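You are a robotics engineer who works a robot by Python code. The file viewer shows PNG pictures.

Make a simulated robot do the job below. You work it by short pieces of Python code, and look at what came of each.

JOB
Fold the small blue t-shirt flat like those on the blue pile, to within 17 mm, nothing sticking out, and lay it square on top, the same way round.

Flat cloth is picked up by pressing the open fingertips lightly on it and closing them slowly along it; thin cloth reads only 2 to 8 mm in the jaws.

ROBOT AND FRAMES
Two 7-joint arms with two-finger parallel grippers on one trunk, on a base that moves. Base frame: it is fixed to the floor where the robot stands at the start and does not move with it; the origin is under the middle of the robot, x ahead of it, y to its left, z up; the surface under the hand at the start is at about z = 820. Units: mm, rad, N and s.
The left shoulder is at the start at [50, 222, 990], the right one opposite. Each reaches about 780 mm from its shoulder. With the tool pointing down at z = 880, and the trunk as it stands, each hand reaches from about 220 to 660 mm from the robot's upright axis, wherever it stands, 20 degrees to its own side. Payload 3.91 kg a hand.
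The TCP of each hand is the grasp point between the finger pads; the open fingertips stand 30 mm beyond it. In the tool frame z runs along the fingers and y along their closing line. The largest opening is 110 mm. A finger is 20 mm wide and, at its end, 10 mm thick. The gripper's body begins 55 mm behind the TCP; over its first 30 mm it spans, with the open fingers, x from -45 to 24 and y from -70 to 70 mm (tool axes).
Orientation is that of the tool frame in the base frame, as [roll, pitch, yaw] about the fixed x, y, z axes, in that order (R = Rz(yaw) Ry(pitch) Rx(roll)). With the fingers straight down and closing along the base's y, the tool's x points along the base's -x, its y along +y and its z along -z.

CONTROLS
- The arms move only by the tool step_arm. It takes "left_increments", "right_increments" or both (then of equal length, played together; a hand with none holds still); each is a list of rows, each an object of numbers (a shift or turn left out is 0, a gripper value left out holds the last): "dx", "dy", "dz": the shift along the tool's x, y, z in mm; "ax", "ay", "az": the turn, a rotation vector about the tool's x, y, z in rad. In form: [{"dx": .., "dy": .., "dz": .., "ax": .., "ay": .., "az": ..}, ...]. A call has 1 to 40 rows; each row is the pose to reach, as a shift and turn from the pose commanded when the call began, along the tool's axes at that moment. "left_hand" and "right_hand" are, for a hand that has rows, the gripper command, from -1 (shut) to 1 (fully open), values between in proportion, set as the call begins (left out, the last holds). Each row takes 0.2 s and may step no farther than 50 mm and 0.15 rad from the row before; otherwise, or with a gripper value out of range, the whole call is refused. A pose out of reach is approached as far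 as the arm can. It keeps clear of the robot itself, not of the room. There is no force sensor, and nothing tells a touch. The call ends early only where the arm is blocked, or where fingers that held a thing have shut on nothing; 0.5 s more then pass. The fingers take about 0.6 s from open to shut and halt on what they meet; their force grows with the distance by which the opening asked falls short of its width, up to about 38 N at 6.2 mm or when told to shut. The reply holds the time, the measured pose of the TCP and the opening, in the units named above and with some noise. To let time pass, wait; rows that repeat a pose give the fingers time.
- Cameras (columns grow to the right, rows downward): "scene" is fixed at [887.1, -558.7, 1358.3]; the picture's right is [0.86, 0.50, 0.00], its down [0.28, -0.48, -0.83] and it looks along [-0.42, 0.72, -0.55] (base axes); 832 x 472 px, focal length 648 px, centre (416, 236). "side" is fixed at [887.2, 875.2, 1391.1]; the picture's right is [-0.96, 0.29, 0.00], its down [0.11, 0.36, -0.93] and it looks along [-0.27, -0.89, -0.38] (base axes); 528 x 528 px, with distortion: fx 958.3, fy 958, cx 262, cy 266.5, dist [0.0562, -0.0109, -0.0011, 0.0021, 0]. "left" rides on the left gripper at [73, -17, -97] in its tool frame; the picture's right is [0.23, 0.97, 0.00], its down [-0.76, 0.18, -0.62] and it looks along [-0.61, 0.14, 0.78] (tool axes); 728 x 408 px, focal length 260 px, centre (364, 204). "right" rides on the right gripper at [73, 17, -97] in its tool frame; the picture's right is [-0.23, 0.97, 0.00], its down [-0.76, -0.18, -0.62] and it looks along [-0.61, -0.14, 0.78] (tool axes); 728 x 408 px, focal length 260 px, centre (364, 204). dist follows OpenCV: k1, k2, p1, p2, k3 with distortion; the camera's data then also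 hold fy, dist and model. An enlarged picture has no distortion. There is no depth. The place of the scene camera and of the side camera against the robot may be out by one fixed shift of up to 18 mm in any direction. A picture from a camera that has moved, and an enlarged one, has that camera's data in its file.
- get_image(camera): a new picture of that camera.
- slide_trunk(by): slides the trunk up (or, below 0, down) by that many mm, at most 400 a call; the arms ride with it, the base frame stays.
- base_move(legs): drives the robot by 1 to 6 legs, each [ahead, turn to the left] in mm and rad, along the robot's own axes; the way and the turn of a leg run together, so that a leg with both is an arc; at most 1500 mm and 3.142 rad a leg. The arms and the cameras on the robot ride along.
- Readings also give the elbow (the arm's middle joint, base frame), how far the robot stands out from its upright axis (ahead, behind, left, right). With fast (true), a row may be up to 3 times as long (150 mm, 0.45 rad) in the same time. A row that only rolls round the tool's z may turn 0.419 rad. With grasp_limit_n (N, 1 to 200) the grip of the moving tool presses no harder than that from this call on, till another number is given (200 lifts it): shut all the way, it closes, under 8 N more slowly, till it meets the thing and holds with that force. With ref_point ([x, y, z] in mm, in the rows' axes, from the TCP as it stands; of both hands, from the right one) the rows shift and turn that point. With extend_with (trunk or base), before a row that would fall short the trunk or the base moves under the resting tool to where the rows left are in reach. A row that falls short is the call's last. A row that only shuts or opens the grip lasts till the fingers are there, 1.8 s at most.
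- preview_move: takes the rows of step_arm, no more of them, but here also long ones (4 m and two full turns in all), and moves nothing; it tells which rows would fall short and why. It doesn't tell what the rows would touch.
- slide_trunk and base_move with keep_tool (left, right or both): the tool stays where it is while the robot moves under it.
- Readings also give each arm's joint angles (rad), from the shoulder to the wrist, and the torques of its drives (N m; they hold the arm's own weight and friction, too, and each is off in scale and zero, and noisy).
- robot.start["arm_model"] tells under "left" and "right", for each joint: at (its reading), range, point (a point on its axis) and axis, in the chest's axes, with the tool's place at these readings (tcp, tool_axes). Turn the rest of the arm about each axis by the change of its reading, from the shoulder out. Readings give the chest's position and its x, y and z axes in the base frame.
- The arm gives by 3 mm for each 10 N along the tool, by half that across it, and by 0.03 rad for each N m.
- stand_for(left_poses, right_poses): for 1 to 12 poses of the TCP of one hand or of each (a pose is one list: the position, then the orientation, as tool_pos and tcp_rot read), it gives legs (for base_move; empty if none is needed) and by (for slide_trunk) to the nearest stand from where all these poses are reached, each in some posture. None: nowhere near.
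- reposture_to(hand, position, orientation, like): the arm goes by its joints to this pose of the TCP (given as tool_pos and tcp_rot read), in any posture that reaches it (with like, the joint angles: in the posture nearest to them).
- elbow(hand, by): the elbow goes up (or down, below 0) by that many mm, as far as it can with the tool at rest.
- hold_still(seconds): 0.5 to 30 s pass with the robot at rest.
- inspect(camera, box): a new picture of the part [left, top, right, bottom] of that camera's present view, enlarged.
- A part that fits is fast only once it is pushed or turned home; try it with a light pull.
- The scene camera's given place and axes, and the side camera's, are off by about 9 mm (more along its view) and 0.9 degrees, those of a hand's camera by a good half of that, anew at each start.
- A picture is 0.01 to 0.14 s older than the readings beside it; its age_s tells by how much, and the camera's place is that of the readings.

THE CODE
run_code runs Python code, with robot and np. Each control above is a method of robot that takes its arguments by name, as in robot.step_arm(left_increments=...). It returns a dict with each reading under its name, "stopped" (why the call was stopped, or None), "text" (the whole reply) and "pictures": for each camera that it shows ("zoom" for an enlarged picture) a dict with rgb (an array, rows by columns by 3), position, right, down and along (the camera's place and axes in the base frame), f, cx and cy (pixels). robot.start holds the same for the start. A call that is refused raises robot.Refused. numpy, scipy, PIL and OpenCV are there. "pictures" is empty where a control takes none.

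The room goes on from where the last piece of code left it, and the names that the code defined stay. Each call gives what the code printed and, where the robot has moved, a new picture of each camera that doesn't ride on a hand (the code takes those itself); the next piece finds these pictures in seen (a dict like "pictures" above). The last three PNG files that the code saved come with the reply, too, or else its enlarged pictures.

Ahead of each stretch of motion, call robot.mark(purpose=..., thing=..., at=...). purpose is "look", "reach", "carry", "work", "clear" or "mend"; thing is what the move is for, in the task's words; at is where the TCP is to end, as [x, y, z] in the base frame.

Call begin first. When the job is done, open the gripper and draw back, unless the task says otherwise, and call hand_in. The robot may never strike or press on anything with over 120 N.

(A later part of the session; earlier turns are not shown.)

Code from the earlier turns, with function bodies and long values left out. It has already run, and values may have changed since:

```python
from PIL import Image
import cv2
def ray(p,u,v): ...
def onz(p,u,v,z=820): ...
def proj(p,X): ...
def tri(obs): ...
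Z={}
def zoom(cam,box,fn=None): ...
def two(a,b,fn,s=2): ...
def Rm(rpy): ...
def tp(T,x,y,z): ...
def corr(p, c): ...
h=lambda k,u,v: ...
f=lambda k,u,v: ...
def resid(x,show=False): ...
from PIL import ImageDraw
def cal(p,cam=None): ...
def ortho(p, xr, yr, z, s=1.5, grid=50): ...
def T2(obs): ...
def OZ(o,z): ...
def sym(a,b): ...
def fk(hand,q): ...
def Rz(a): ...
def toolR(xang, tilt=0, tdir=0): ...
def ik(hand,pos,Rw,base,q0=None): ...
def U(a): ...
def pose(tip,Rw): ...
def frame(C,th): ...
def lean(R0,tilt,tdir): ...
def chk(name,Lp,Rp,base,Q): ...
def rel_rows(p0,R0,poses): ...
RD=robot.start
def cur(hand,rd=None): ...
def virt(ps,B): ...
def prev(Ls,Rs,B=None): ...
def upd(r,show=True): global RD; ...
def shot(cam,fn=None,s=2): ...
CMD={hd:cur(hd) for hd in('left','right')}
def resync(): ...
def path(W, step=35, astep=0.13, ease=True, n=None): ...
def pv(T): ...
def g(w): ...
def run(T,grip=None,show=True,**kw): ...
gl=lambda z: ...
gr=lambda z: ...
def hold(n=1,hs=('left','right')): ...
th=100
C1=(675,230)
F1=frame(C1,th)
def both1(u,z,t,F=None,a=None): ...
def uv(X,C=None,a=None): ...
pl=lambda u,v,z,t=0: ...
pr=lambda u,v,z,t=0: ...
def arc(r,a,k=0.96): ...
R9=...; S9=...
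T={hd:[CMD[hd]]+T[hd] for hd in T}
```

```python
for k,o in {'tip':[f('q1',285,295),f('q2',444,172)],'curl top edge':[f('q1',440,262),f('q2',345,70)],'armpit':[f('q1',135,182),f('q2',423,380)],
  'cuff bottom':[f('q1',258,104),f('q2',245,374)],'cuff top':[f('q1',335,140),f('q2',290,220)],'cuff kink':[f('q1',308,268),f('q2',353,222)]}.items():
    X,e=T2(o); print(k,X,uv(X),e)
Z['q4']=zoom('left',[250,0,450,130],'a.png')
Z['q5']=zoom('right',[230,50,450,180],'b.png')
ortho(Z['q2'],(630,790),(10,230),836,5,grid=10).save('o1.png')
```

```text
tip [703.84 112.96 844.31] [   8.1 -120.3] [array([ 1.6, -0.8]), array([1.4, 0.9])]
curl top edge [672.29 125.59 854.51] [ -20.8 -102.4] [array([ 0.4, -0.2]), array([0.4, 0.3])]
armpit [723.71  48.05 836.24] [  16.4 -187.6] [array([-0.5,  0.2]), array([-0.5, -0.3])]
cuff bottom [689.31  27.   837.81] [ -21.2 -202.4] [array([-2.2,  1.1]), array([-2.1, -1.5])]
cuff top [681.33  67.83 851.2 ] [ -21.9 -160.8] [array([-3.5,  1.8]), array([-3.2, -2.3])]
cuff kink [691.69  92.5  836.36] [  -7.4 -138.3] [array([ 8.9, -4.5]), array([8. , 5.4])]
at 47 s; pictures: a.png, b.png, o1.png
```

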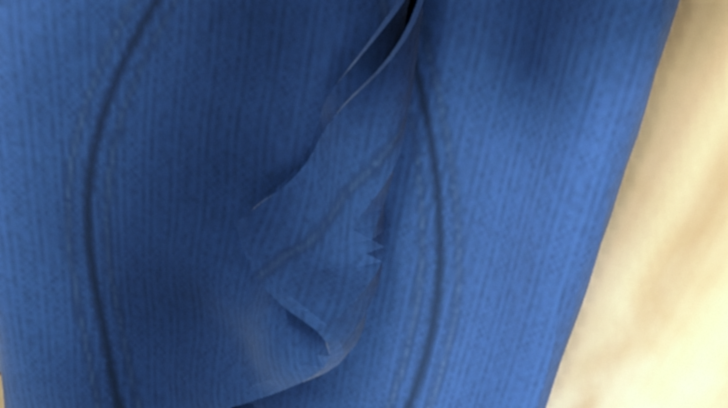

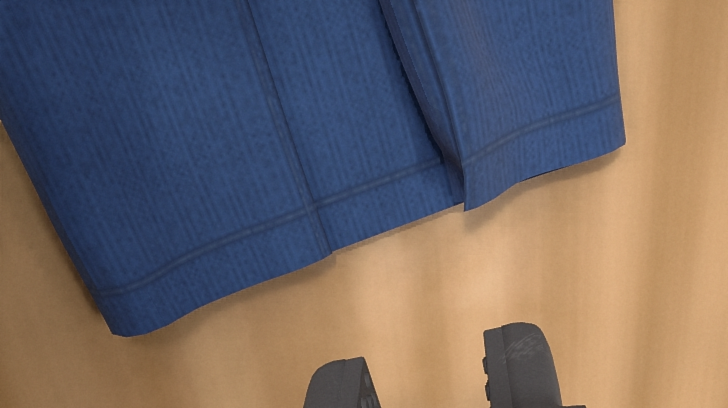

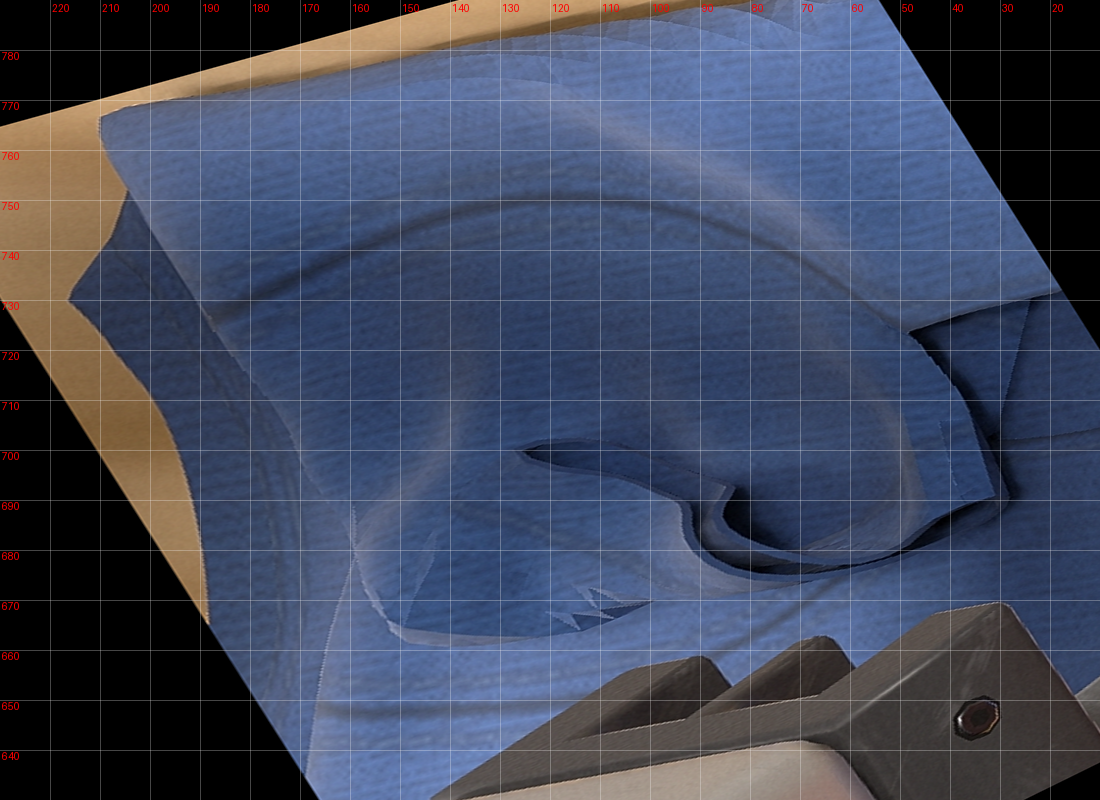

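```python
Ta=path({'left':[pl(12,-128,885,0),pl(25,-129,852,0),pl(22,-129,838,0)]},step=28,ease=False)
sv=CMD['left']; CMD['left']=Ta['left'][-1]
Tb=path({'left':[pl(-30,-128,838,0),pl(-66,-125,839,0),pl(-84,-125,856,0)]},step=12,ease=False)
CMD['left']=Tb['left'][-1]
Tc=path({'left':[pl(-88,-135,900,0),pl(-85,-165,930,0)]},step=28,ease=False)
CMD['left']=sv
T={'left':Ta['left']+[pl(19,-129,838,0)]+Tb['left'][0:]+Tc['left']}
print(len(T['left']),pv(T))
if 'every row' in pv(T):
    robot.mark(purpose='mend',thing='sleeve of the small blue t-shirt',at=[float(x) for x in pl(-66,-125,839)[0]])
    r=run(T,grip={'left':0})
    Z['q1']=zoom('side',[150,400,350,528],'a.png')
    Z['q2']=zoom('scene',[480,240,650,360],'b.png')
```

```text
21 every row is in reach
stopped None t 51.3 base [333.6, 83.2, -0.029] chest [335.4, 82.0, 1040.2]
  left [619.1, 53.1, 960.6] [-3.14, 0.0, -1.398] w 0.0 elb [624.0, 332.0, 1225.0] q [2.262, 0.188, -1.792, 1.981, -0.955, 1.269, 0.251]
  right [720.7, -202.5, 978.8] [2.793, -0.004, 1.747] w 20.3 elb [460.0, -420.0, 1108.0] q [2.274, 1.244, -1.92, 2.162, -1.431, 1.447, -0.874]
  err left [-0.84  0.35  0.6 ] [ 0.28 -1.57 -1.74] tq [8.41, 3.87, 3.02, -3.67, 0.06, -0.01, 0.12]
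at 51 s; pictures: scene, side, a.png, b.png
```

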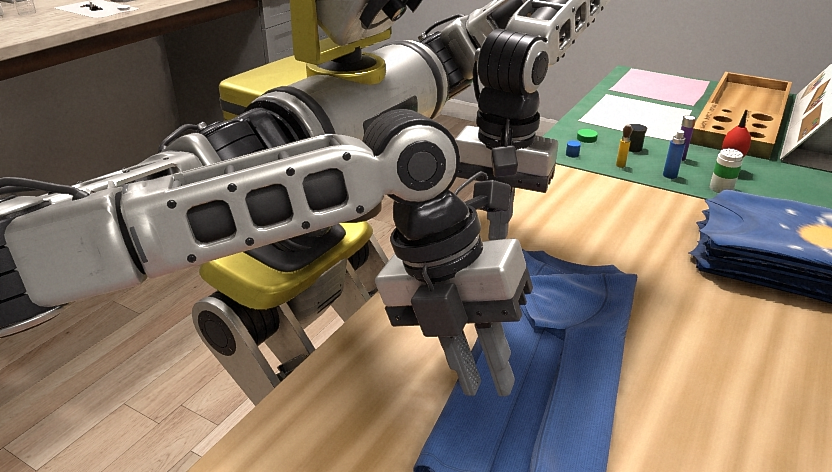

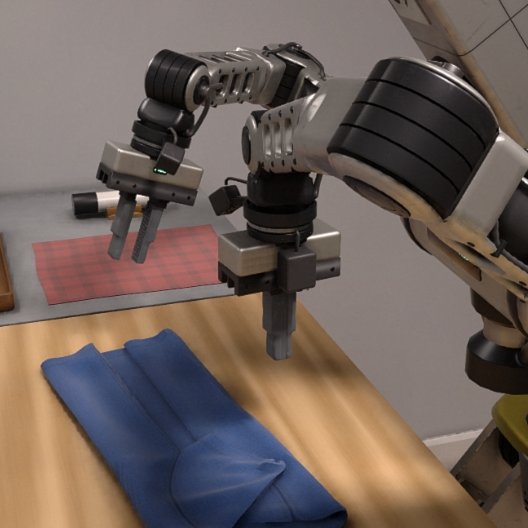

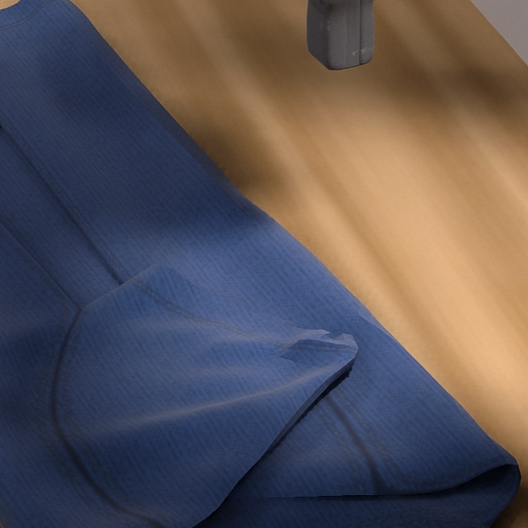

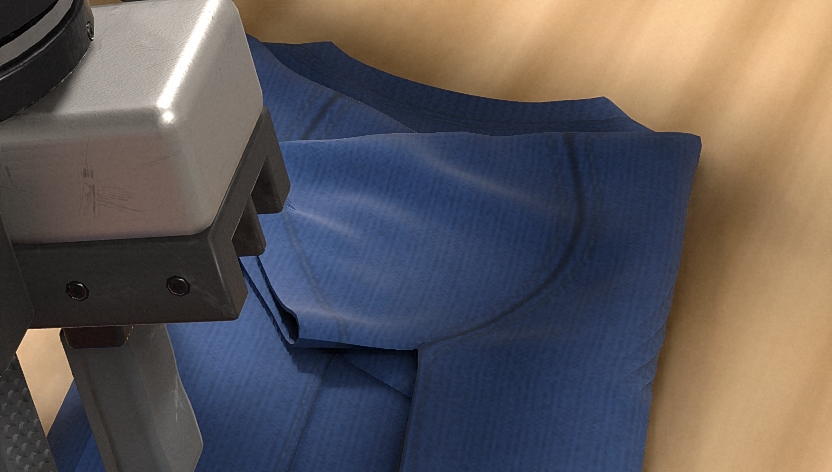

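```python
L11=shot('left'); R11=shot('right'); S11=shot('scene'); D11=shot('side')
Z['q5']=zoom('right',[170,0,450,180])
Z['q6']=zoom('left',[230,0,480,200])
def orthoF(p,ur,vr,z,s=3,grid=20,C=None,a=None):
    # picture: right = +u, up = +v
    C=C or C1; a=th if a is None else a
    q=cal(p); us=np.arange(ur[0],ur[1],1/s); vs=np.arange(vr[1],vr[0],-1/s)
    Vg,Ug=np.meshgrid(vs,us,indexing='ij')
    pts=np.array([C[0],C[1],z])+Ug.ravel()[:,None]*U(a-90)+Vg.ravel()[:,None]*U(a)
    w=proj(q,pts).reshape(Ug.shape+(2,)).astype(np.float32)-0.5
    dep=((pts-q['position'])@q['along']).reshape(Ug.shape); w[dep<10]=-10
    I=Image.fromarray(cv2.remap(p['rgb'],w[...,0],w[...,1],cv2.INTER_CUBIC)); d=ImageDraw.Draw(I,'RGBA')
    for x in range(int(np.ceil(ur[0]/grid))*grid,int(ur[1]),grid):
        d.line([((x-ur[0])*s,0),((x-ur[0])*s,I.height)],fill=(255,255,255,60)); d.text(((x-ur[0])*s+2,2),str(x),fill=(255,0,0,255))
    for y in range(int(np.ceil(vr[0]/grid))*grid,int(vr[1]),grid):
        d.line([(0,(vr[1]-y)*s),(I.width,(vr[1]-y)*s)],fill=(255,255,255,60)); d.text((2,(vr[1]-y)*s),str(y),fill=(255,0,0,255))
    return I
def side_by(ims,fn):
    W=sum(i.width for i in ims);H=max(i.height for i in ims);I=Image.new('RGB',(W,H));x=0
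    for i in ims: I.paste(i,(x,0)); x+=i.width
    I.save(fn)
side_by([orthoF(p,(-120,125),(-480,25),828,2) for p in (L11,R11,D11,S11)],'a.png')
for k,o in {'flapB corner':[f('q3',192,172),(zoom('right',[230,50,450,180]),465,211)],'flapA corner':[f('q3',291,177),(zoom('right',[230,50,450,180]),333,255)]}.items():
    X,e=T2(o); print(k,X,uv(X),e)
```

```text
flapB corner [ 778.52 -204.52  843.85] [  26.5 -445.9] [array([0.5, 0.2]), array([0.7, 0.2])]
flapA corner [ 738.65 -214.89  830.5 ] [ -14.6 -449.2] [array([-1. , -0.2]), array([-1.4, -0.3])]
at 51 s; pictures: a.png
```

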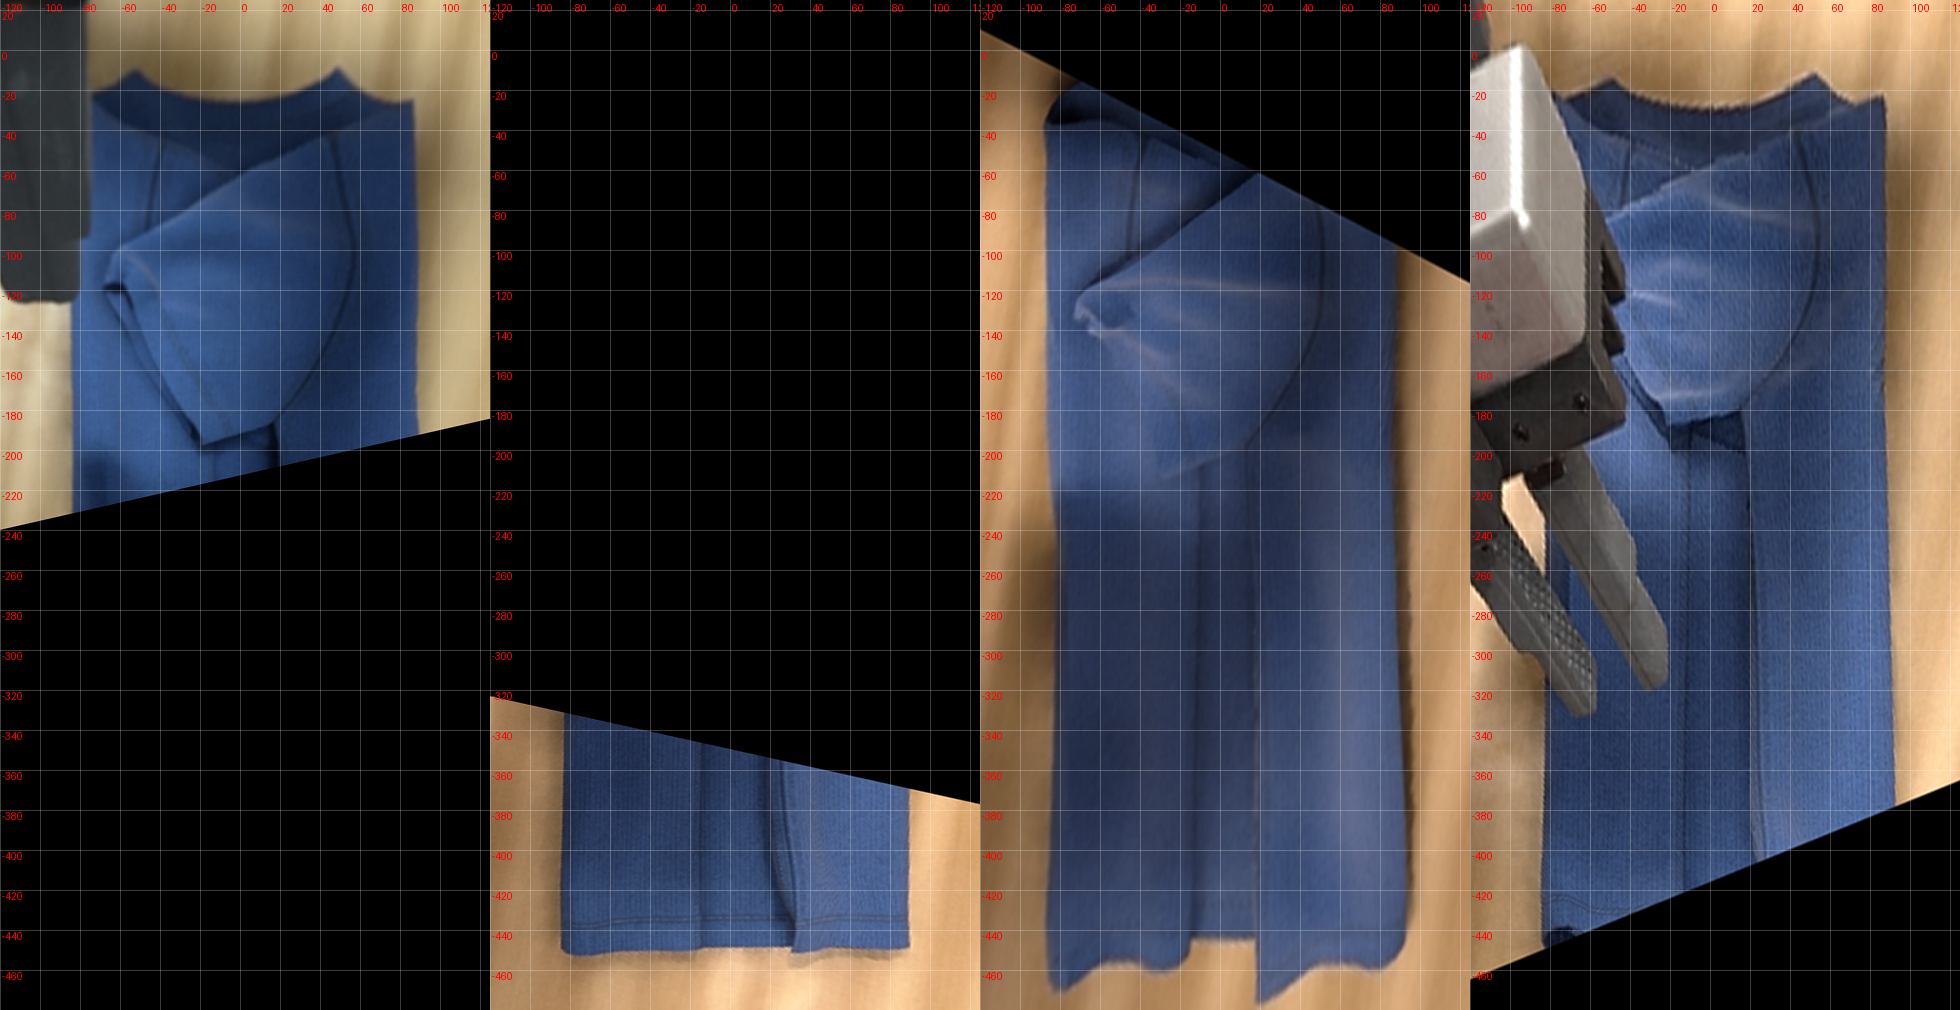

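```python
def hp(hand,F,a,u,v,z,vt,pitch=0):
    # closing along the strip (azimuth a), tool x to its right; vt: lean of the fingers inward; pitch: fingers point toward +a
    R0=toolR(a-90,vt,a-90 if hand=='left' else a+90)
    return pose(F(u,v,z),lean(R0,pitch,a))
def pair(F,a,v,z,pitch=0,ul=-55,ur=60,vl=18,vr=15): return hp('left',F,a,ul,v,z,vl,pitch),hp('right',F,a,ur,v,z,vr,pitch)
bx,by=RD['chest position'][:2]
seq=[pair(F1,th,-400,900),pair(F1,th,-417,827),pair(F1,th,-380,905),pair(F1,th,-320,955),pair(F1,th,-250,975),pair(F1,th,-180,955),pair(F1,th,-120,905),pair(F1,th,-85,852),pair(F1,th,-85,832)]
for hd_ in (-2,-8,-14,-20):
    print(hd_,prev([s[0] for s in seq],[s[1] for s in seq],(bx,by,hd_,1040)))
for hd_ in (10,20,25):
    print(hd_,prev([s[0] for s in seq[3:]],[s[1] for s in seq[3:]],(bx,by,hd_,1040)))
```

```text
-2 left hand would fall short: row 1, 2, 3, 4 (row 1: joint 2 at its end (1 is at the shoulder); short by 45.0 mm and 0.297 rad; another posture of the arm reaches the last pose; with extend_with the robot looks for a place from which the rows are in reach)
-8 left hand would fall short: row 1, 2, 3 (row 1: joint 2 at its end (1 is at the shoulder); short by 16.0 mm and 0.122 rad; another posture of the arm reaches the last pose; with extend_with the robot looks for a place from which the rows are in reach)
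-14 left hand would fall short: row 2, 8, 9 (row 2: joint 2 at its end (1 is at the shoulder); short by 5.0 mm and 0.0 rad; the last pose is in reach with the trunk moved by -100.0 mm; with extend_with the robot looks for a place from which the rows are in reach)
right hand would fall short: row 8, 9 (row 8: joint 2 at its end (1 is at the shoulder); short by 56.0 mm and 0.0 rad; no clear posture reaches the last pose from here; it does with the tool turned by [0.471, 0.192, -0.14] rad about the base axes; with extend_with the robot looks for a place from which the rows are in reach)
-20 left hand would fall short: row 1, 8, 9 (row 1: the arm would meet the other arm; short by 11.0 mm and 0.122 rad; the last pose is in reach with the trunk moved by -150.0 mm; with extend_with the robot looks for a place from which the rows are in reach)
right hand would fall short: row 1, 6, 7, 8, 9 (row 1: the arm would meet the other arm; short by 11.0 mm and 0.052 rad; no clear posture reaches the last pose from here; with extend_with the robot looks for a place from which the rows are in reach)
10 left hand would fall short: row 1, 2 (row 1: joint 2 at its end (1 is at the shoulder); short by 33.0 mm and 0.209 rad; another posture of the arm reaches the last pose; with extend_with the robot looks for a place from which the rows are in reach)
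20 left hand would fall short: row 1, 2 (row 1: joint 2 at its end (1 is at the shoulder); short by 75.0 mm and 0.349 rad; another posture of the arm reaches the last pose; with extend_with the robot looks for a place from which the rows are in reach)
25 left hand would fall short: row 1, 2 (row 1: the arm would meet the robot's body; short by 96.0 mm and 0.384 rad; another posture of the arm reaches the last pose; with extend_with the robot looks for a place from which the rows are in reach)
at 51 s; pictures: scene, side
```

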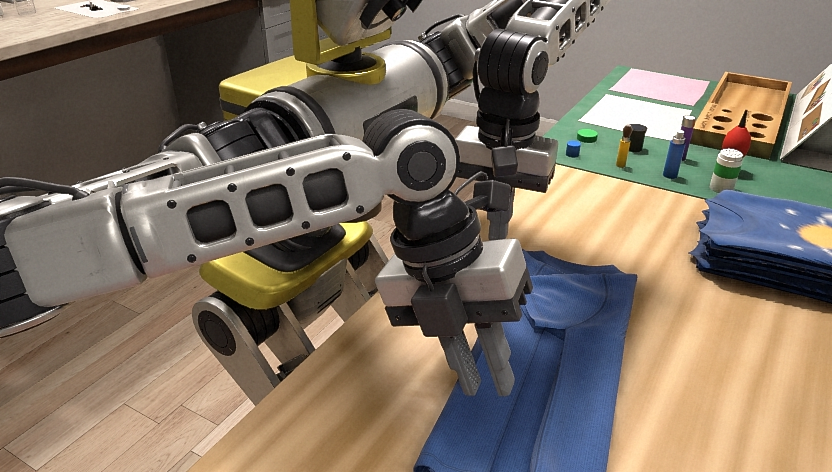

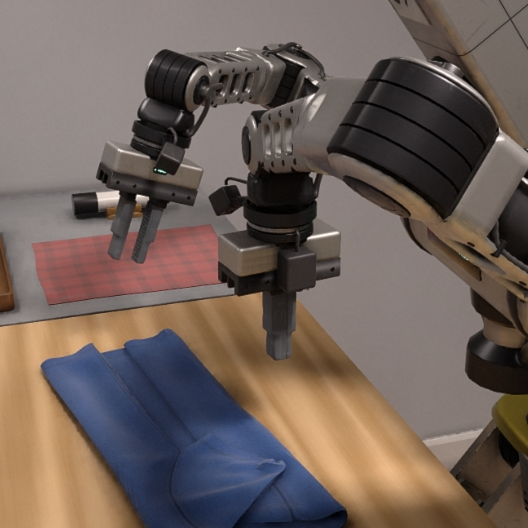

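```python
import re
def short(t): return re.sub(r'; (another|with extend|no clear|the last pose|it does)[^\n]*','',t).replace('(1 is at the shoulder)','').replace('hand would fall short','').replace('\n',' | ')
def seq3(**k): 
    s=[pair(F1,th,-400,900,**k),pair(F1,th,-417,827,**k),pair(F1,th,-380,905,**k),pair(F1,th,-320,955,**k),pair(F1,th,-250,975,**k),pair(F1,th,-180,955,**k),pair(F1,th,-120,905,**k),pair(F1,th,-88,852,**k)]
    return s
for tz in (1040,1000):
  for hd_ in (-9,-12,-16):
    for vl,vr in ((18,15),(12,20),(22,8)):
        s=seq3(vl=vl,vr=vr)
        print(tz,hd_,vl,vr,short(prev([x[0] for x in s],[x[1] for x in s],(bx,by,hd_,tz))))
```

```text
1040 -9 18 15 left : row 1, 2, 3 (row 1: joint 2 at its end ; short by 12.0 mm and 0.087 rad
1040 -9 12 20 left : row 1, 2, 3 (row 1: joint 2 at its end ; short by 8.0 mm and 0.07 rad | right : row 8 (row 8: joint 2 at its end ; short by 4.0 mm and 0.0 rad
1040 -9 22 8 left : row 1, 2, 3 (row 1: joint 2 at its end ; short by 15.0 mm and 0.122 rad
1040 -12 18 15 left : row 1, 2, 8 (row 1: the arm would meet the other arm; short by 5.0 mm and 0.052 rad | right : row 8 (row 8: joint 2 at its end ; short by 14.0 mm and 0.0 rad
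1040 -12 12 20 left : row 2 (row 2: joint 2 at its end ; short by 31.0 mm and 0.0 rad | right : row 2, 7, 8 (row 2: the arm would meet the other arm; short by 52.0 mm and 0.0 rad
1040 -12 22 8 left : row 2, 8 (row 2: joint 2 at its end ; short by 72.0 mm and 0.0 rad
1040 -16 18 15 left : row 1, 2, 3, 8 (row 1: the arm would meet the robot's body; short by 11.0 mm and 0.105 rad | right : row 1, 2, 3, 7, 8 (row 1: the arm would meet the other arm; short by 9.0 mm and 0.052 rad
1040 -16 12 20 left : row 1, 8 (row 1: the arm would meet the robot's body; short by 10.0 mm and 0.105 rad | right : row 1, 7, 8 (row 1: the arm would meet the other arm; short by 24.0 mm and 0.14 rad
1040 -16 22 8 left : row 8 (row 8: joint 4 at its end ; short by 39.0 mm and 0.0 rad | right : row 8 (row 8: joint 2 at its end ; short by 26.0 mm and 0.0 rad
1000 -9 18 15 left : row 1, 2, 3 (row 1: joint 2 at its end ; short by 15.0 mm and 0.14 rad
1000 -9 12 20 left : row 1, 2, 3 (row 1: joint 2 at its end ; short by 10.0 mm and 0.07 rad | right : row 3, 8 (row 3: the arm would meet the other arm; short by 40.0 mm and 0.0 rad
1000 -9 22 8 left : row 1, 2, 3 (row 1: joint 2 at its end ; short by 17.0 mm and 0.14 rad
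1000 -12 18 15 left : row 1, 2 (row 1: the arm would meet the other arm; short by 3.0 mm and 0.035 rad | right : row 8 (row 8: joint 2 at its end ; short by 25.0 mm and 0.0 rad
1000 -12 12 20 left : row 1, 2 (row 1: the arm would meet the other arm; short by 11.0 mm and 0.105 rad | right : row 1, 7, 8 (row 1: the arm would meet the other arm; short by 9.0 mm and 0.07 rad
1000 -12 22 8 left : row 1, 2, 8 (row 1: joint 2 at its end ; short by 5.0 mm and 0.035 rad
1000 -16 18 15 left : row 1, 8 (row 1: the arm would meet the robot's body; short by 10.0 mm and 0.105 rad | right : row 1, 7, 8 (row 1: the arm would meet the other arm; short by 10.0 mm and 0.07 rad
1000 -16 12 20 left : row 1 (row 1: the arm would meet the robot's body; short by 19.0 mm and 0.192 rad | right : row 1, 6, 7, 8 (row 1: the arm would meet the other arm; short by 26.0 mm and 0.157 rad
1000 -16 22 8 left : row 8 (row 8: joint 4 at its end ; short by 22.0 mm and 0.0 rad | right : row 8 (row 8: joint 2 at its end ; short by 37.0 mm and 0.0 rad
at 51 s; pictures: scene, side
```

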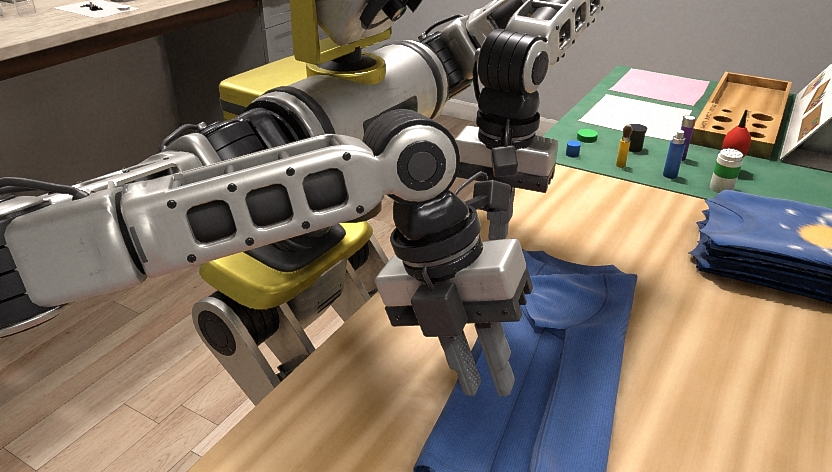

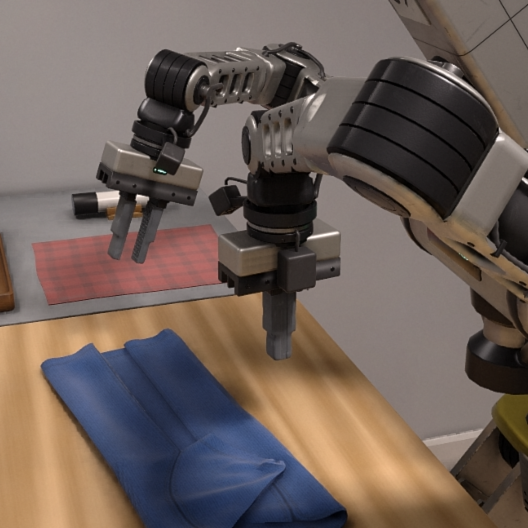

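```python
def fine(seq,B,step=45,astep=0.14):
    Ls=virt([s[0] for s in seq],B); Rs=virt([s[1] for s in seq],B)
    T=path({'left':Ls,'right':Rs},step=step,astep=astep,ease=False)
    n=len(T['left'])
    if n>40: T=path({'left':Ls,'right':Rs},n=40,ease=False)
    try: return n,short(pv(T))
    except robot.Refused as e: return n,'REFUSED '+str(e)
resync()
for hd_ in (-17,-21):
    for vl,vr in ((22,8),(22,15),(26,12),(28,20)):
        s=seq3(vl=vl,vr=vr)[:6]
        print(hd_,vl,vr,fine(s,(bx,by,hd_,1040)))
ap=6.9; FP=frame((813,363.5),ap)
Fq=frame((760,330),55)
for hd_ in (12,18,25):
  for vl,vr in ((22,8),(18,12),(12,18)):
    k=dict(vl=vl,vr=vr,ul=-57,ur=57)
    s=[pair(F1,th,-100,900,**k),pair(F1,th,-85,832,**k),pair(F1,th,-100,1000,**k),pair(Fq,55,60,1030,20,**k),pair(FP,ap,232,1020,55,**k),pair(FP,ap,160,950,50,**k),pair(FP,ap,99,905,35,**k)]
    print(hd_,vl,vr,fine(s,(bx,by,hd_,1040)))
```

```text
-17 22 8 (22, 'every row is in reach')
-17 22 15 (22, 'right : row 15 (row 15: the arm would meet the other arm; short by 35.0 mm and 0.0 rad')
-17 26 12 (22, 'left : row 14, 17, 18 (row 14: the arm would meet the other arm; short by 10.0 mm and 0.017 rad | right : row 15 (row 15: the arm would meet the other arm; short by 44.0 mm and 0.0 rad')
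-17 28 20 (23, "left : row 12, 13, 14 (row 12: the arm would meet the robot's body; short by 5.0 mm and 0.052 rad | right : row 13, 14, 23 (row 13: the arm would meet the other arm; short by 4.0 mm and 0.035 rad")
-21 22 8 (23, "left : row 14 (row 14: the arm would meet the robot's body; short by 7.0 mm and 0.087 rad | right : row 15 (row 15: the arm would meet the other arm; short by 14.0 mm and 0.0 rad")
-21 22 15 (23, 'left : row 13 (row 13: the arm would meet the other arm; short by 6.0 mm and 0.07 rad | right : row 13, 23 (row 13: the arm would meet the other arm; short by 6.0 mm and 0.052 rad')
-21 26 12 (23, "left : row 14 (row 14: the arm would meet the robot's body; short by 10.0 mm and 0.122 rad | right : row 14, 23 (row 14: the arm would meet the other arm; short by 6.0 mm and 0.052 rad")
-21 28 20 (23, 'left : row 13 (row 13: the arm would meet the other arm; short by 9.0 mm and 0.105 rad | right : row 13, 21, 22, 23 (row 13: the arm would meet the other arm; short by 7.0 mm and 0.07 rad')
12 22 8 (37, 'right : row 27, 28, 29, 30, 31, 32, 33, 34 (row 27: joint 2 at its end ; short by 16.0 mm and 0.07 rad')
12 18 12 (37, 'right : row 26, 27, 28, 29, 30, 31, 32, 33 (row 26: joint 2 at its end ; short by 13.0 mm and 0.07 rad')
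12 12 18 (38, 'right : row 26, 27, 28, 29, 30, 31, 32, 33, 34 (row 26: joint 2 at its end ; short by 18.0 mm and 0.07 rad')
18 22 8 (38, 'right : row 31, 32, 33, 34 (row 31: the arm is stretched; short by 31.0 mm and 5.742 rad')
18 18 12 (38, 'right : row 32 (row 32: the arm is stretched; short by 26.0 mm and 5.882 rad')
18 12 18 (38, 'right : row 32 (row 32: the arm is stretched; short by 27.0 mm and 5.917 rad')
25 22 8 (39, 'left : row 34, 35, 36 (row 34: the arm is stretched; short by 26.0 mm and 0.14 rad | right : row 31, 32, 33, 34, 35, 36, 37, 38, 39 (row 31: the arm is stretched; short by 27.0 mm and 4.695 rad')
25 18 12 (39, 'left : row 34, 35 (row 34: the arm is stretched; short by 22.0 mm and 0.105 rad | right : row 31, 32, 33, 34, 35, 36, 37, 38, 39 (row 31: the arm is stretched; short by 28.0 mm and 4.869 rad')
25 12 18 (39, 'left : row 34, 35 (row 34: joint 4 at its end ; short by 17.0 mm and 0.087 rad | right : row 32 (row 32: the arm is stretched; short by 29.0 mm and 5.184 rad')
at 51 s; pictures: scene, side
```

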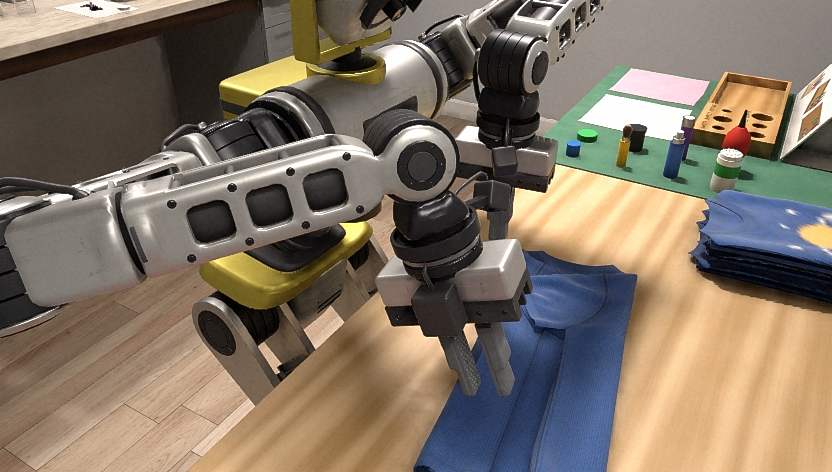

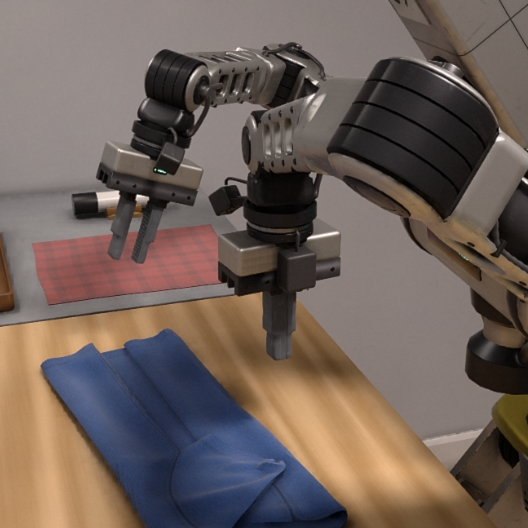

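```python
robot.mark(purpose='reach',thing='hem of the small blue t-shirt',at=[float(x) for x in pair(F1,th,-417,827)[0][0]])
r=upd(robot.base_move(legs=[[0,-0.262]]))
resync()
def seqG(vl,vr,zpre=875,**k):
    k=dict(vl=vl,vr=vr,**k)
    return [pair(F1,th,-405,zpre,**k),pair(F1,th,-417,845,**k),pair(F1,th,-417,827,**k),pair(F1,th,-385,900,**k),pair(F1,th,-325,955,**k),pair(F1,th,-250,975,**k),pair(F1,th,-190,960,**k)]
for vl,vr in ((22,8),(20,5),(24,5),(18,8),(22,0),(25,8)):
    s=seqG(vl,vr); T=path({'left':[x[0] for x in s],'right':[x[1] for x in s]},step=35,ease=False)
    print(vl,vr,len(T['left']),short(pv(T)))
```

```text
stopped stopped in leg 1: the robot was blocked (the scanner: something stands in the base's way); the commanded pose is now the measured one t 55.0 base [335.6, 81.7, -0.202] chest [335.4, 81.9, 1040.2]
  left [610.7, 6.9, 960.2] [-3.14, -0.002, -1.564] w 0.0 elb [662.0, 281.0, 1225.0] q [2.262, 0.19, -1.794, 1.983, -0.956, 1.267, 0.251]
  right [668.6, -262.2, 978.7] [2.792, -0.003, 1.581] w 20.3 elb [376.0, -434.0, 1108.0] q [2.274, 1.244, -1.92, 2.162, -1.431, 1.447, -0.874]
22 8 24 left : row 14, 15, 16, 17 (row 14: joint 2 at its end ; short by 15.0 mm and 0.087 rad
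20 5 24 left : row 14, 15, 16 (row 14: joint 2 at its end ; short by 13.0 mm and 0.07 rad
24 5 24 left : row 14, 15, 16, 17 (row 14: joint 2 at its end ; short by 16.0 mm and 0.105 rad
18 8 24 left : row 14, 15, 16 (row 14: joint 2 at its end ; short by 12.0 mm and 0.052 rad
22 0 24 left : row 14, 15, 16, 17 (row 14: joint 2 at its end ; short by 15.0 mm and 0.087 rad
25 8 24 left : row 14, 15, 16, 17 (row 14: joint 2 at its end ; short by 17.0 mm and 0.105 rad
at 55 s; pictures: scene, side
```

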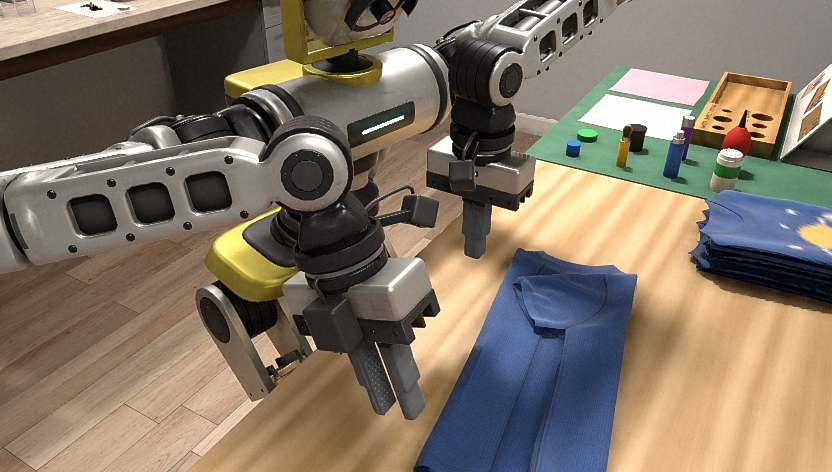

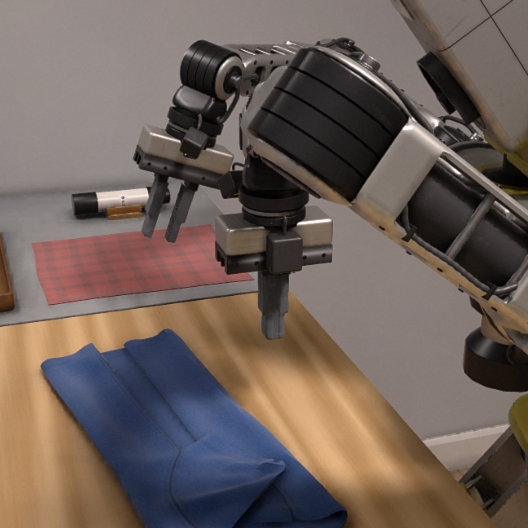

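```python
print(r['text'])
L12=shot('left','a.png'); R12=shot('right','b.png')
Z['u']=zoom('scene',[150,230,400,440],'c.png')
```

```text
t: 55.0
left_tool_pos: [610.7, 6.9, 960.2]
left_tcp_rot: [-3.14, -0.002, -1.564]
left_grip_width: 0.0
left_joint angles: [2.262, 0.19, -1.794, 1.983, -0.956, 1.267, 0.251]
left_joint torques: [8.48, 2.86, 2.97, -4.0, 0.19, 0.01, 0.08]
left_elbow: [662.0, 281.0, 1225.0]
right_tool_pos: [668.6, -262.2, 978.7]
right_tcp_rot: [2.792, -0.003, 1.581]
right_grip_width: 20.3
right_joint angles: [2.274, 1.244, -1.92, 2.162, -1.431, 1.447, -0.874]
right_joint torques: [7.17, -4.25, 5.94, -1.92, -0.2, -0.26, -0.04]
right_elbow: [376.0, -434.0, 1108.0]
trunk travel left (down, up): [-282.0, 200.0]
robot x, y, heading: [335.6, 81.7, -0.202]
stands out: [430.0, 290.0, 320.0, 560.0]
chest position: [335.4, 81.9, 1040.2]
chest axes: [[0.9806, -0.196, 0.0], [0.196, 0.9806, 0.0], [0.0, 0.0, 1.0]]
stopped in leg 1: the robot was blocked (the scanner: something stands in the base's way); the commanded pose is now the measured one
at 55 s; pictures: a.png, b.png, c.png
```

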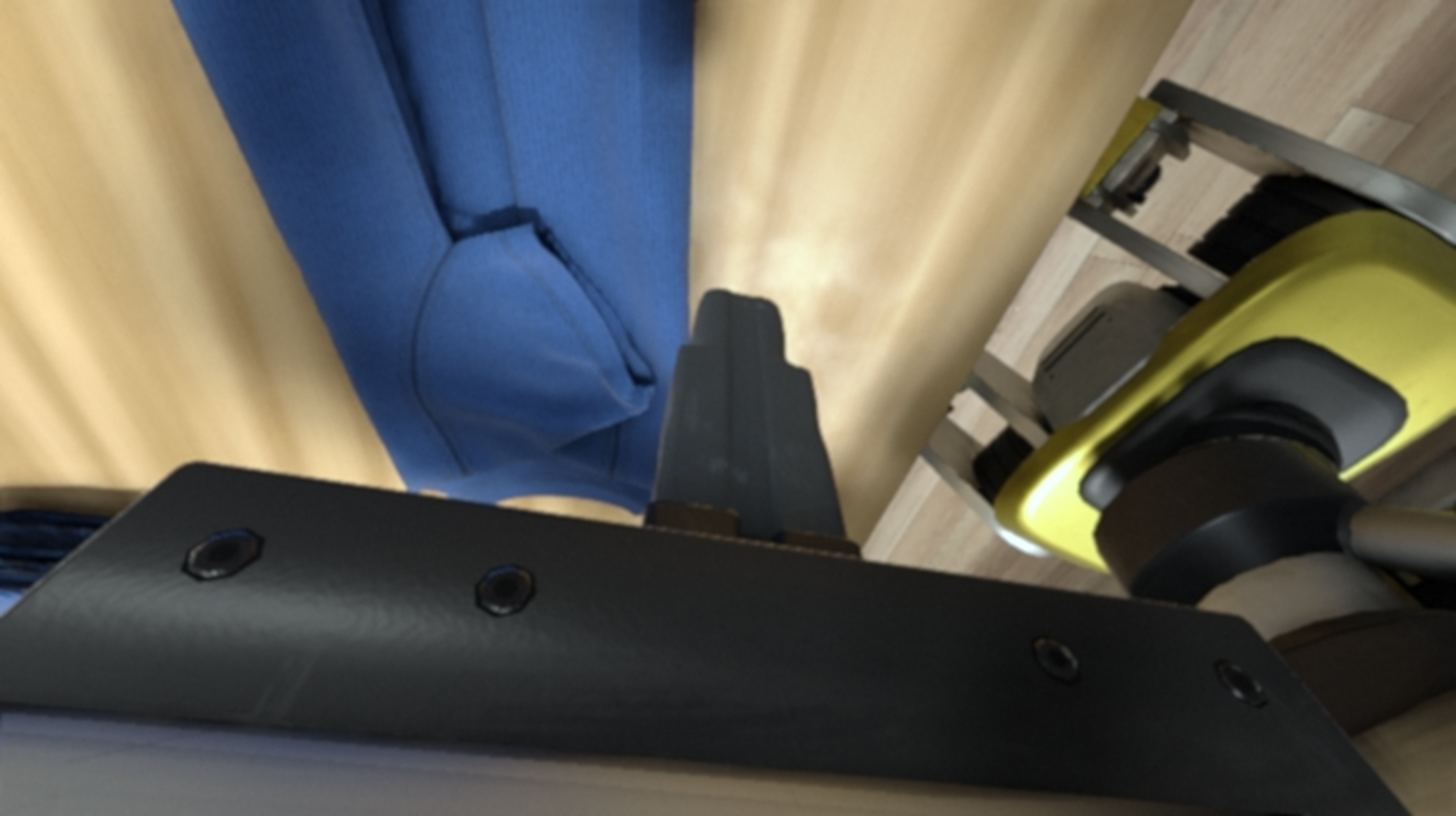

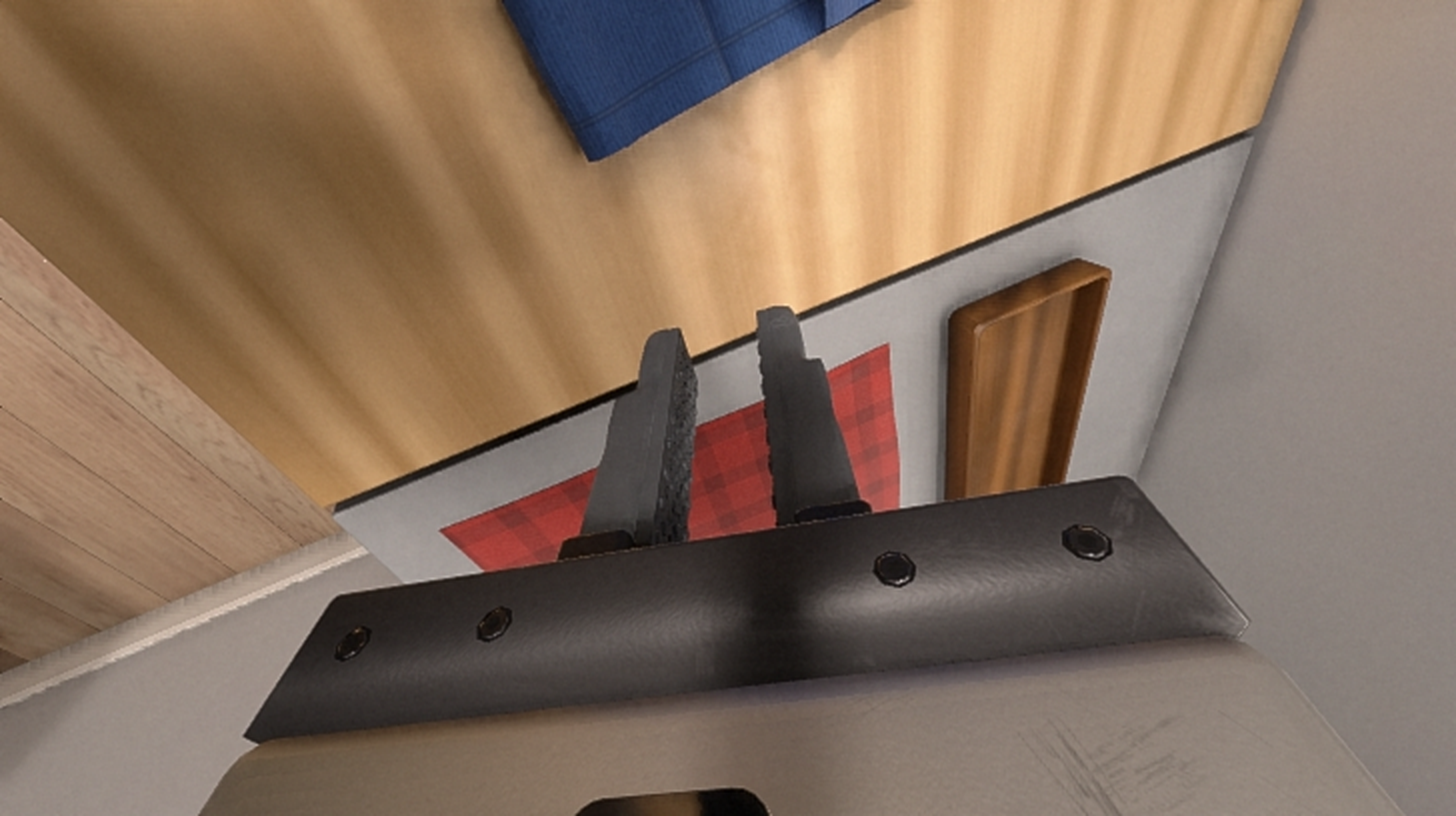

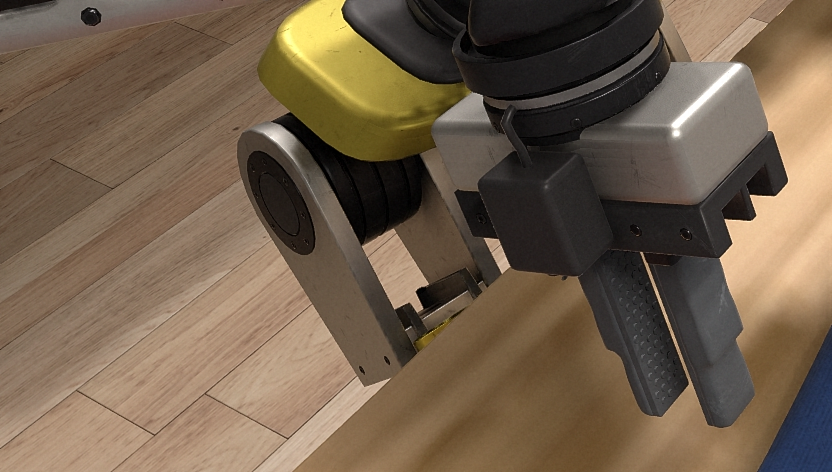

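```python
def hq(hand,F,a,u,v,z,vt,dy=0,pitch=0):
    R0=toolR(a-90+dy,vt,(a-90 if hand=='left' else a+90)+dy)
    return pose(F(u,v,z),lean(R0,pitch,a))
def seqH(vl,vr,dl,dr,vh=-415):
    out=[]
    for v,z,s in [(vh+8,880,1),(vh,845,1),(vh,827,1),(-385,900,0.9),(-325,955,0.5),(-250,975,0),(-195,962,0)]:
        out.append((hq('left',F1,th,-54,v,z,vl,dl*s),hq('right',F1,th,60,v,z,vr,dr*s)))
    return out
for vl,vr,dl,dr in ((22,8,-12,0),(22,8,-18,0),(22,8,-25,0),(26,8,-15,0),(26,12,-20,0),(22,12,-20,-10),(20,4,-20,0),(28,6,-20,0)):
    s=seqH(vl,vr,dl,dr); T=path({'left':[x[0] for x in s],'right':[x[1] for x in s]},step=35,ease=False)
    print(vl,vr,dl,dr,len(T['left']),short(pv(T)))
```

```text
22 8 -12 0 23 left : row 14 (row 14: joint 2 at its end ; short by 40.0 mm and 0.0 rad
22 8 -18 0 22 every row is in reach
22 8 -25 0 22 every row is in reach
26 8 -15 0 22 left : row 13 (row 13: joint 2 at its end ; short by 6.0 mm and 0.0 rad
26 12 -20 0 22 every row is in reach
22 12 -20 -10 23 every row is in reach
20 4 -20 0 22 every row is in reach
28 6 -20 0 22 every row is in reach
at 55 s; pictures: scene, side
```

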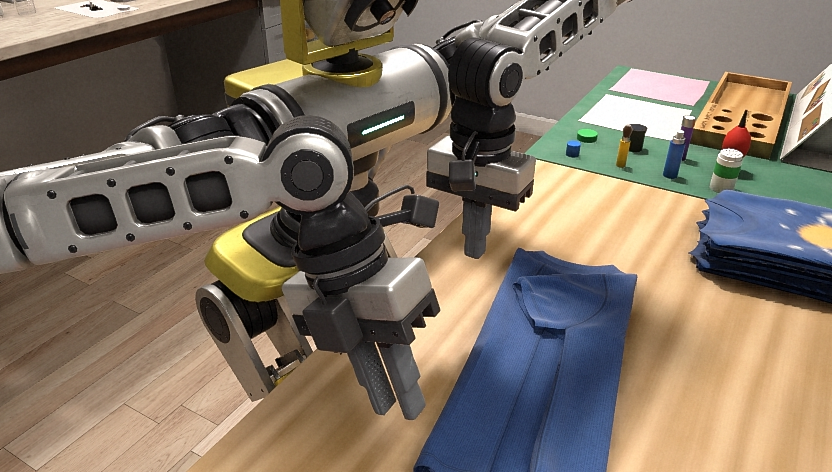

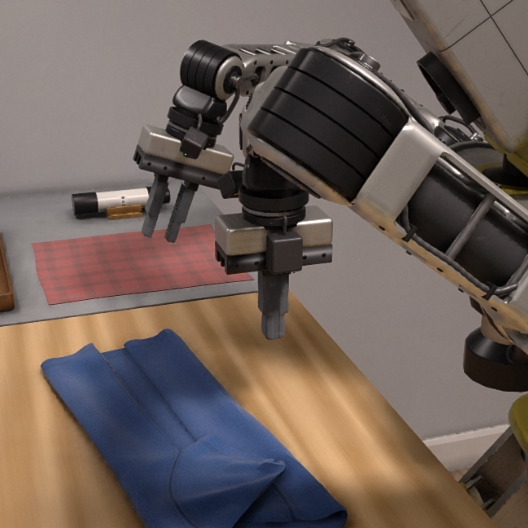

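```python
HL=lambda v,z,dy=-20,pitch=0,u=-52,vt=22:hq('left',F1,th,u,v,z,vt,dy,pitch)
HR=lambda v,z,dy=0,pitch=0,u=59,vt=8:hq('right',F1,th,u,v,z,vt,dy,pitch)
T=path({'left':[HL(-405,882),HL(-415,845)],'right':[HR(-410,882),HR(-415,845)]},step=35,astep=0.135)
T['left']+=[HL(-415,836),HL(-415,830),HL(-415,827.2)]; T['right']+=[HR(-415,835),HR(-415,828.5),HR(-415,825.4)]
print(len(T['left']),pv(T))
if 'every row' in pv(T):
    robot.mark(purpose='reach',thing='hem of the small blue t-shirt',at=[float(x) for x in T['left'][-1][0]])
    r=run(T,grip={'left':46,'right':46})
    L13=zoom('left',[200,40,540,290],'a.png'); R13=zoom('right',[200,40,540,290],'b.png')
```

```text
17 every row is in reach
stopped None t 59.6 base [335.6, 81.7, -0.202] chest [335.1, 82.2, 1039.9]
  left [684.5, -185.6, 856.3] [3.14, -0.384, -0.176] w 45.6 elb [662.0, 109.0, 1074.0] q [1.712, -0.393, -1.731, 1.243, -1.761, 1.443, 1.686]
  right [808.9, -167.3, 856.0] [3.142, 0.138, 0.171] w 46.4 elb [588.0, -297.0, 1111.0] q [1.861, 0.4, -2.058, 1.276, -1.143, 1.436, 0.38]
  err left [-0.29  0.17  1.28] [-1.46  0.23 -2.06] tq [8.96, 1.55, 3.09, -1.11, 0.05, -0.04, 0.11]
  err right [-0.38  0.42  0.89] [ 0.68 -1.53 -3.59] tq [13.41, -0.39, 5.28, -1.39, 0.03, 0.05, -0.01]
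at 60 s; pictures: scene, side, a.png, b.png
```

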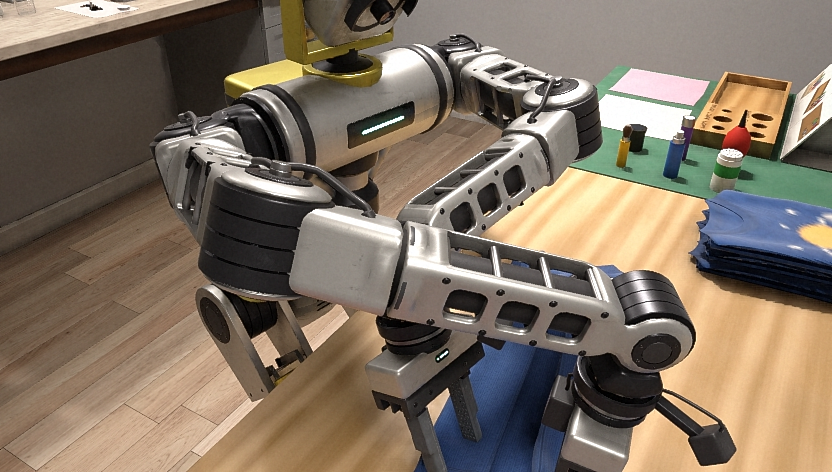

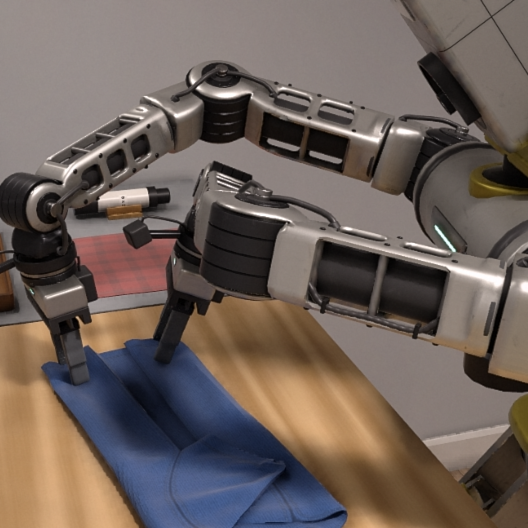

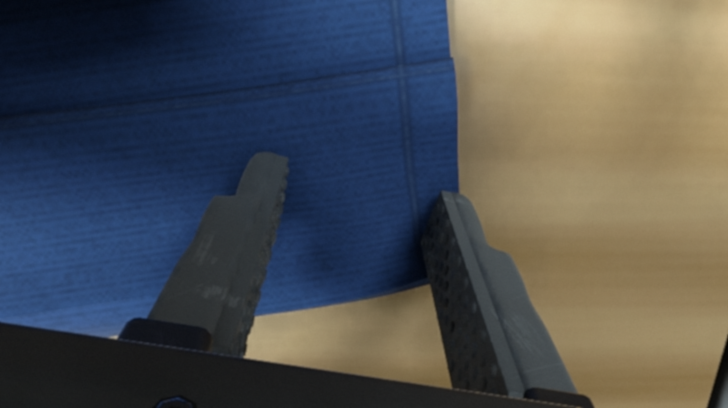

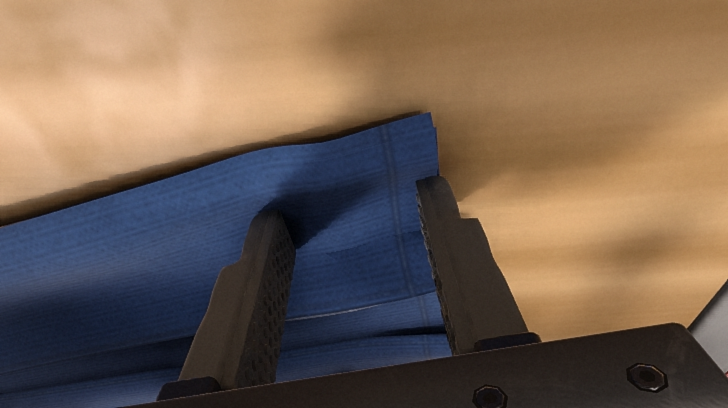

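```python
robot.mark(purpose='work',thing='hem of the small blue t-shirt',at=[float(x) for x in CMD['left'][0]])
T={'left':[HL(-415,826.9)]*8,'right':[HR(-415,824.7)]*8}
r=run(T,grip={'left':0,'right':0},grasp_limit_n=7)
L14=zoom('left',[200,40,540,290],'a.png'); R14=zoom('right',[200,40,540,290],'b.png')
Z['w']=zoom('side',[25,300,215,430],'c.png')
```

```text
stopped None t 64.2 base [335.6, 81.7, -0.202] chest [334.9, 82.2, 1039.7]
  left [684.7, -186.0, 856.6] [3.138, -0.391, -0.173] w 8.2 elb [662.0, 108.0, 1075.0] q [1.714, -0.394, -1.735, 1.244, -1.766, 1.442, 1.693]
  right [809.0, -166.9, 856.1] [-3.14, 0.136, 0.174] w 10.5 elb [588.0, -297.0, 1111.0] q [1.859, 0.4, -2.054, 1.276, -1.143, 1.438, 0.379]
  err left [-0.09 -0.23  1.88] [-4.49 -6.35  0.18] tq [8.06, 1.21, 3.12, -1.0, 0.24, 0.01, 0.06]
  err right [-0.28  0.82  1.69] [ 2.18 -3.3  -0.75] tq [12.72, -0.1, 4.86, -1.79, -0.21, -0.1, -0.04]
at 64 s; pictures: scene, side, a.png, b.png, c.png
```

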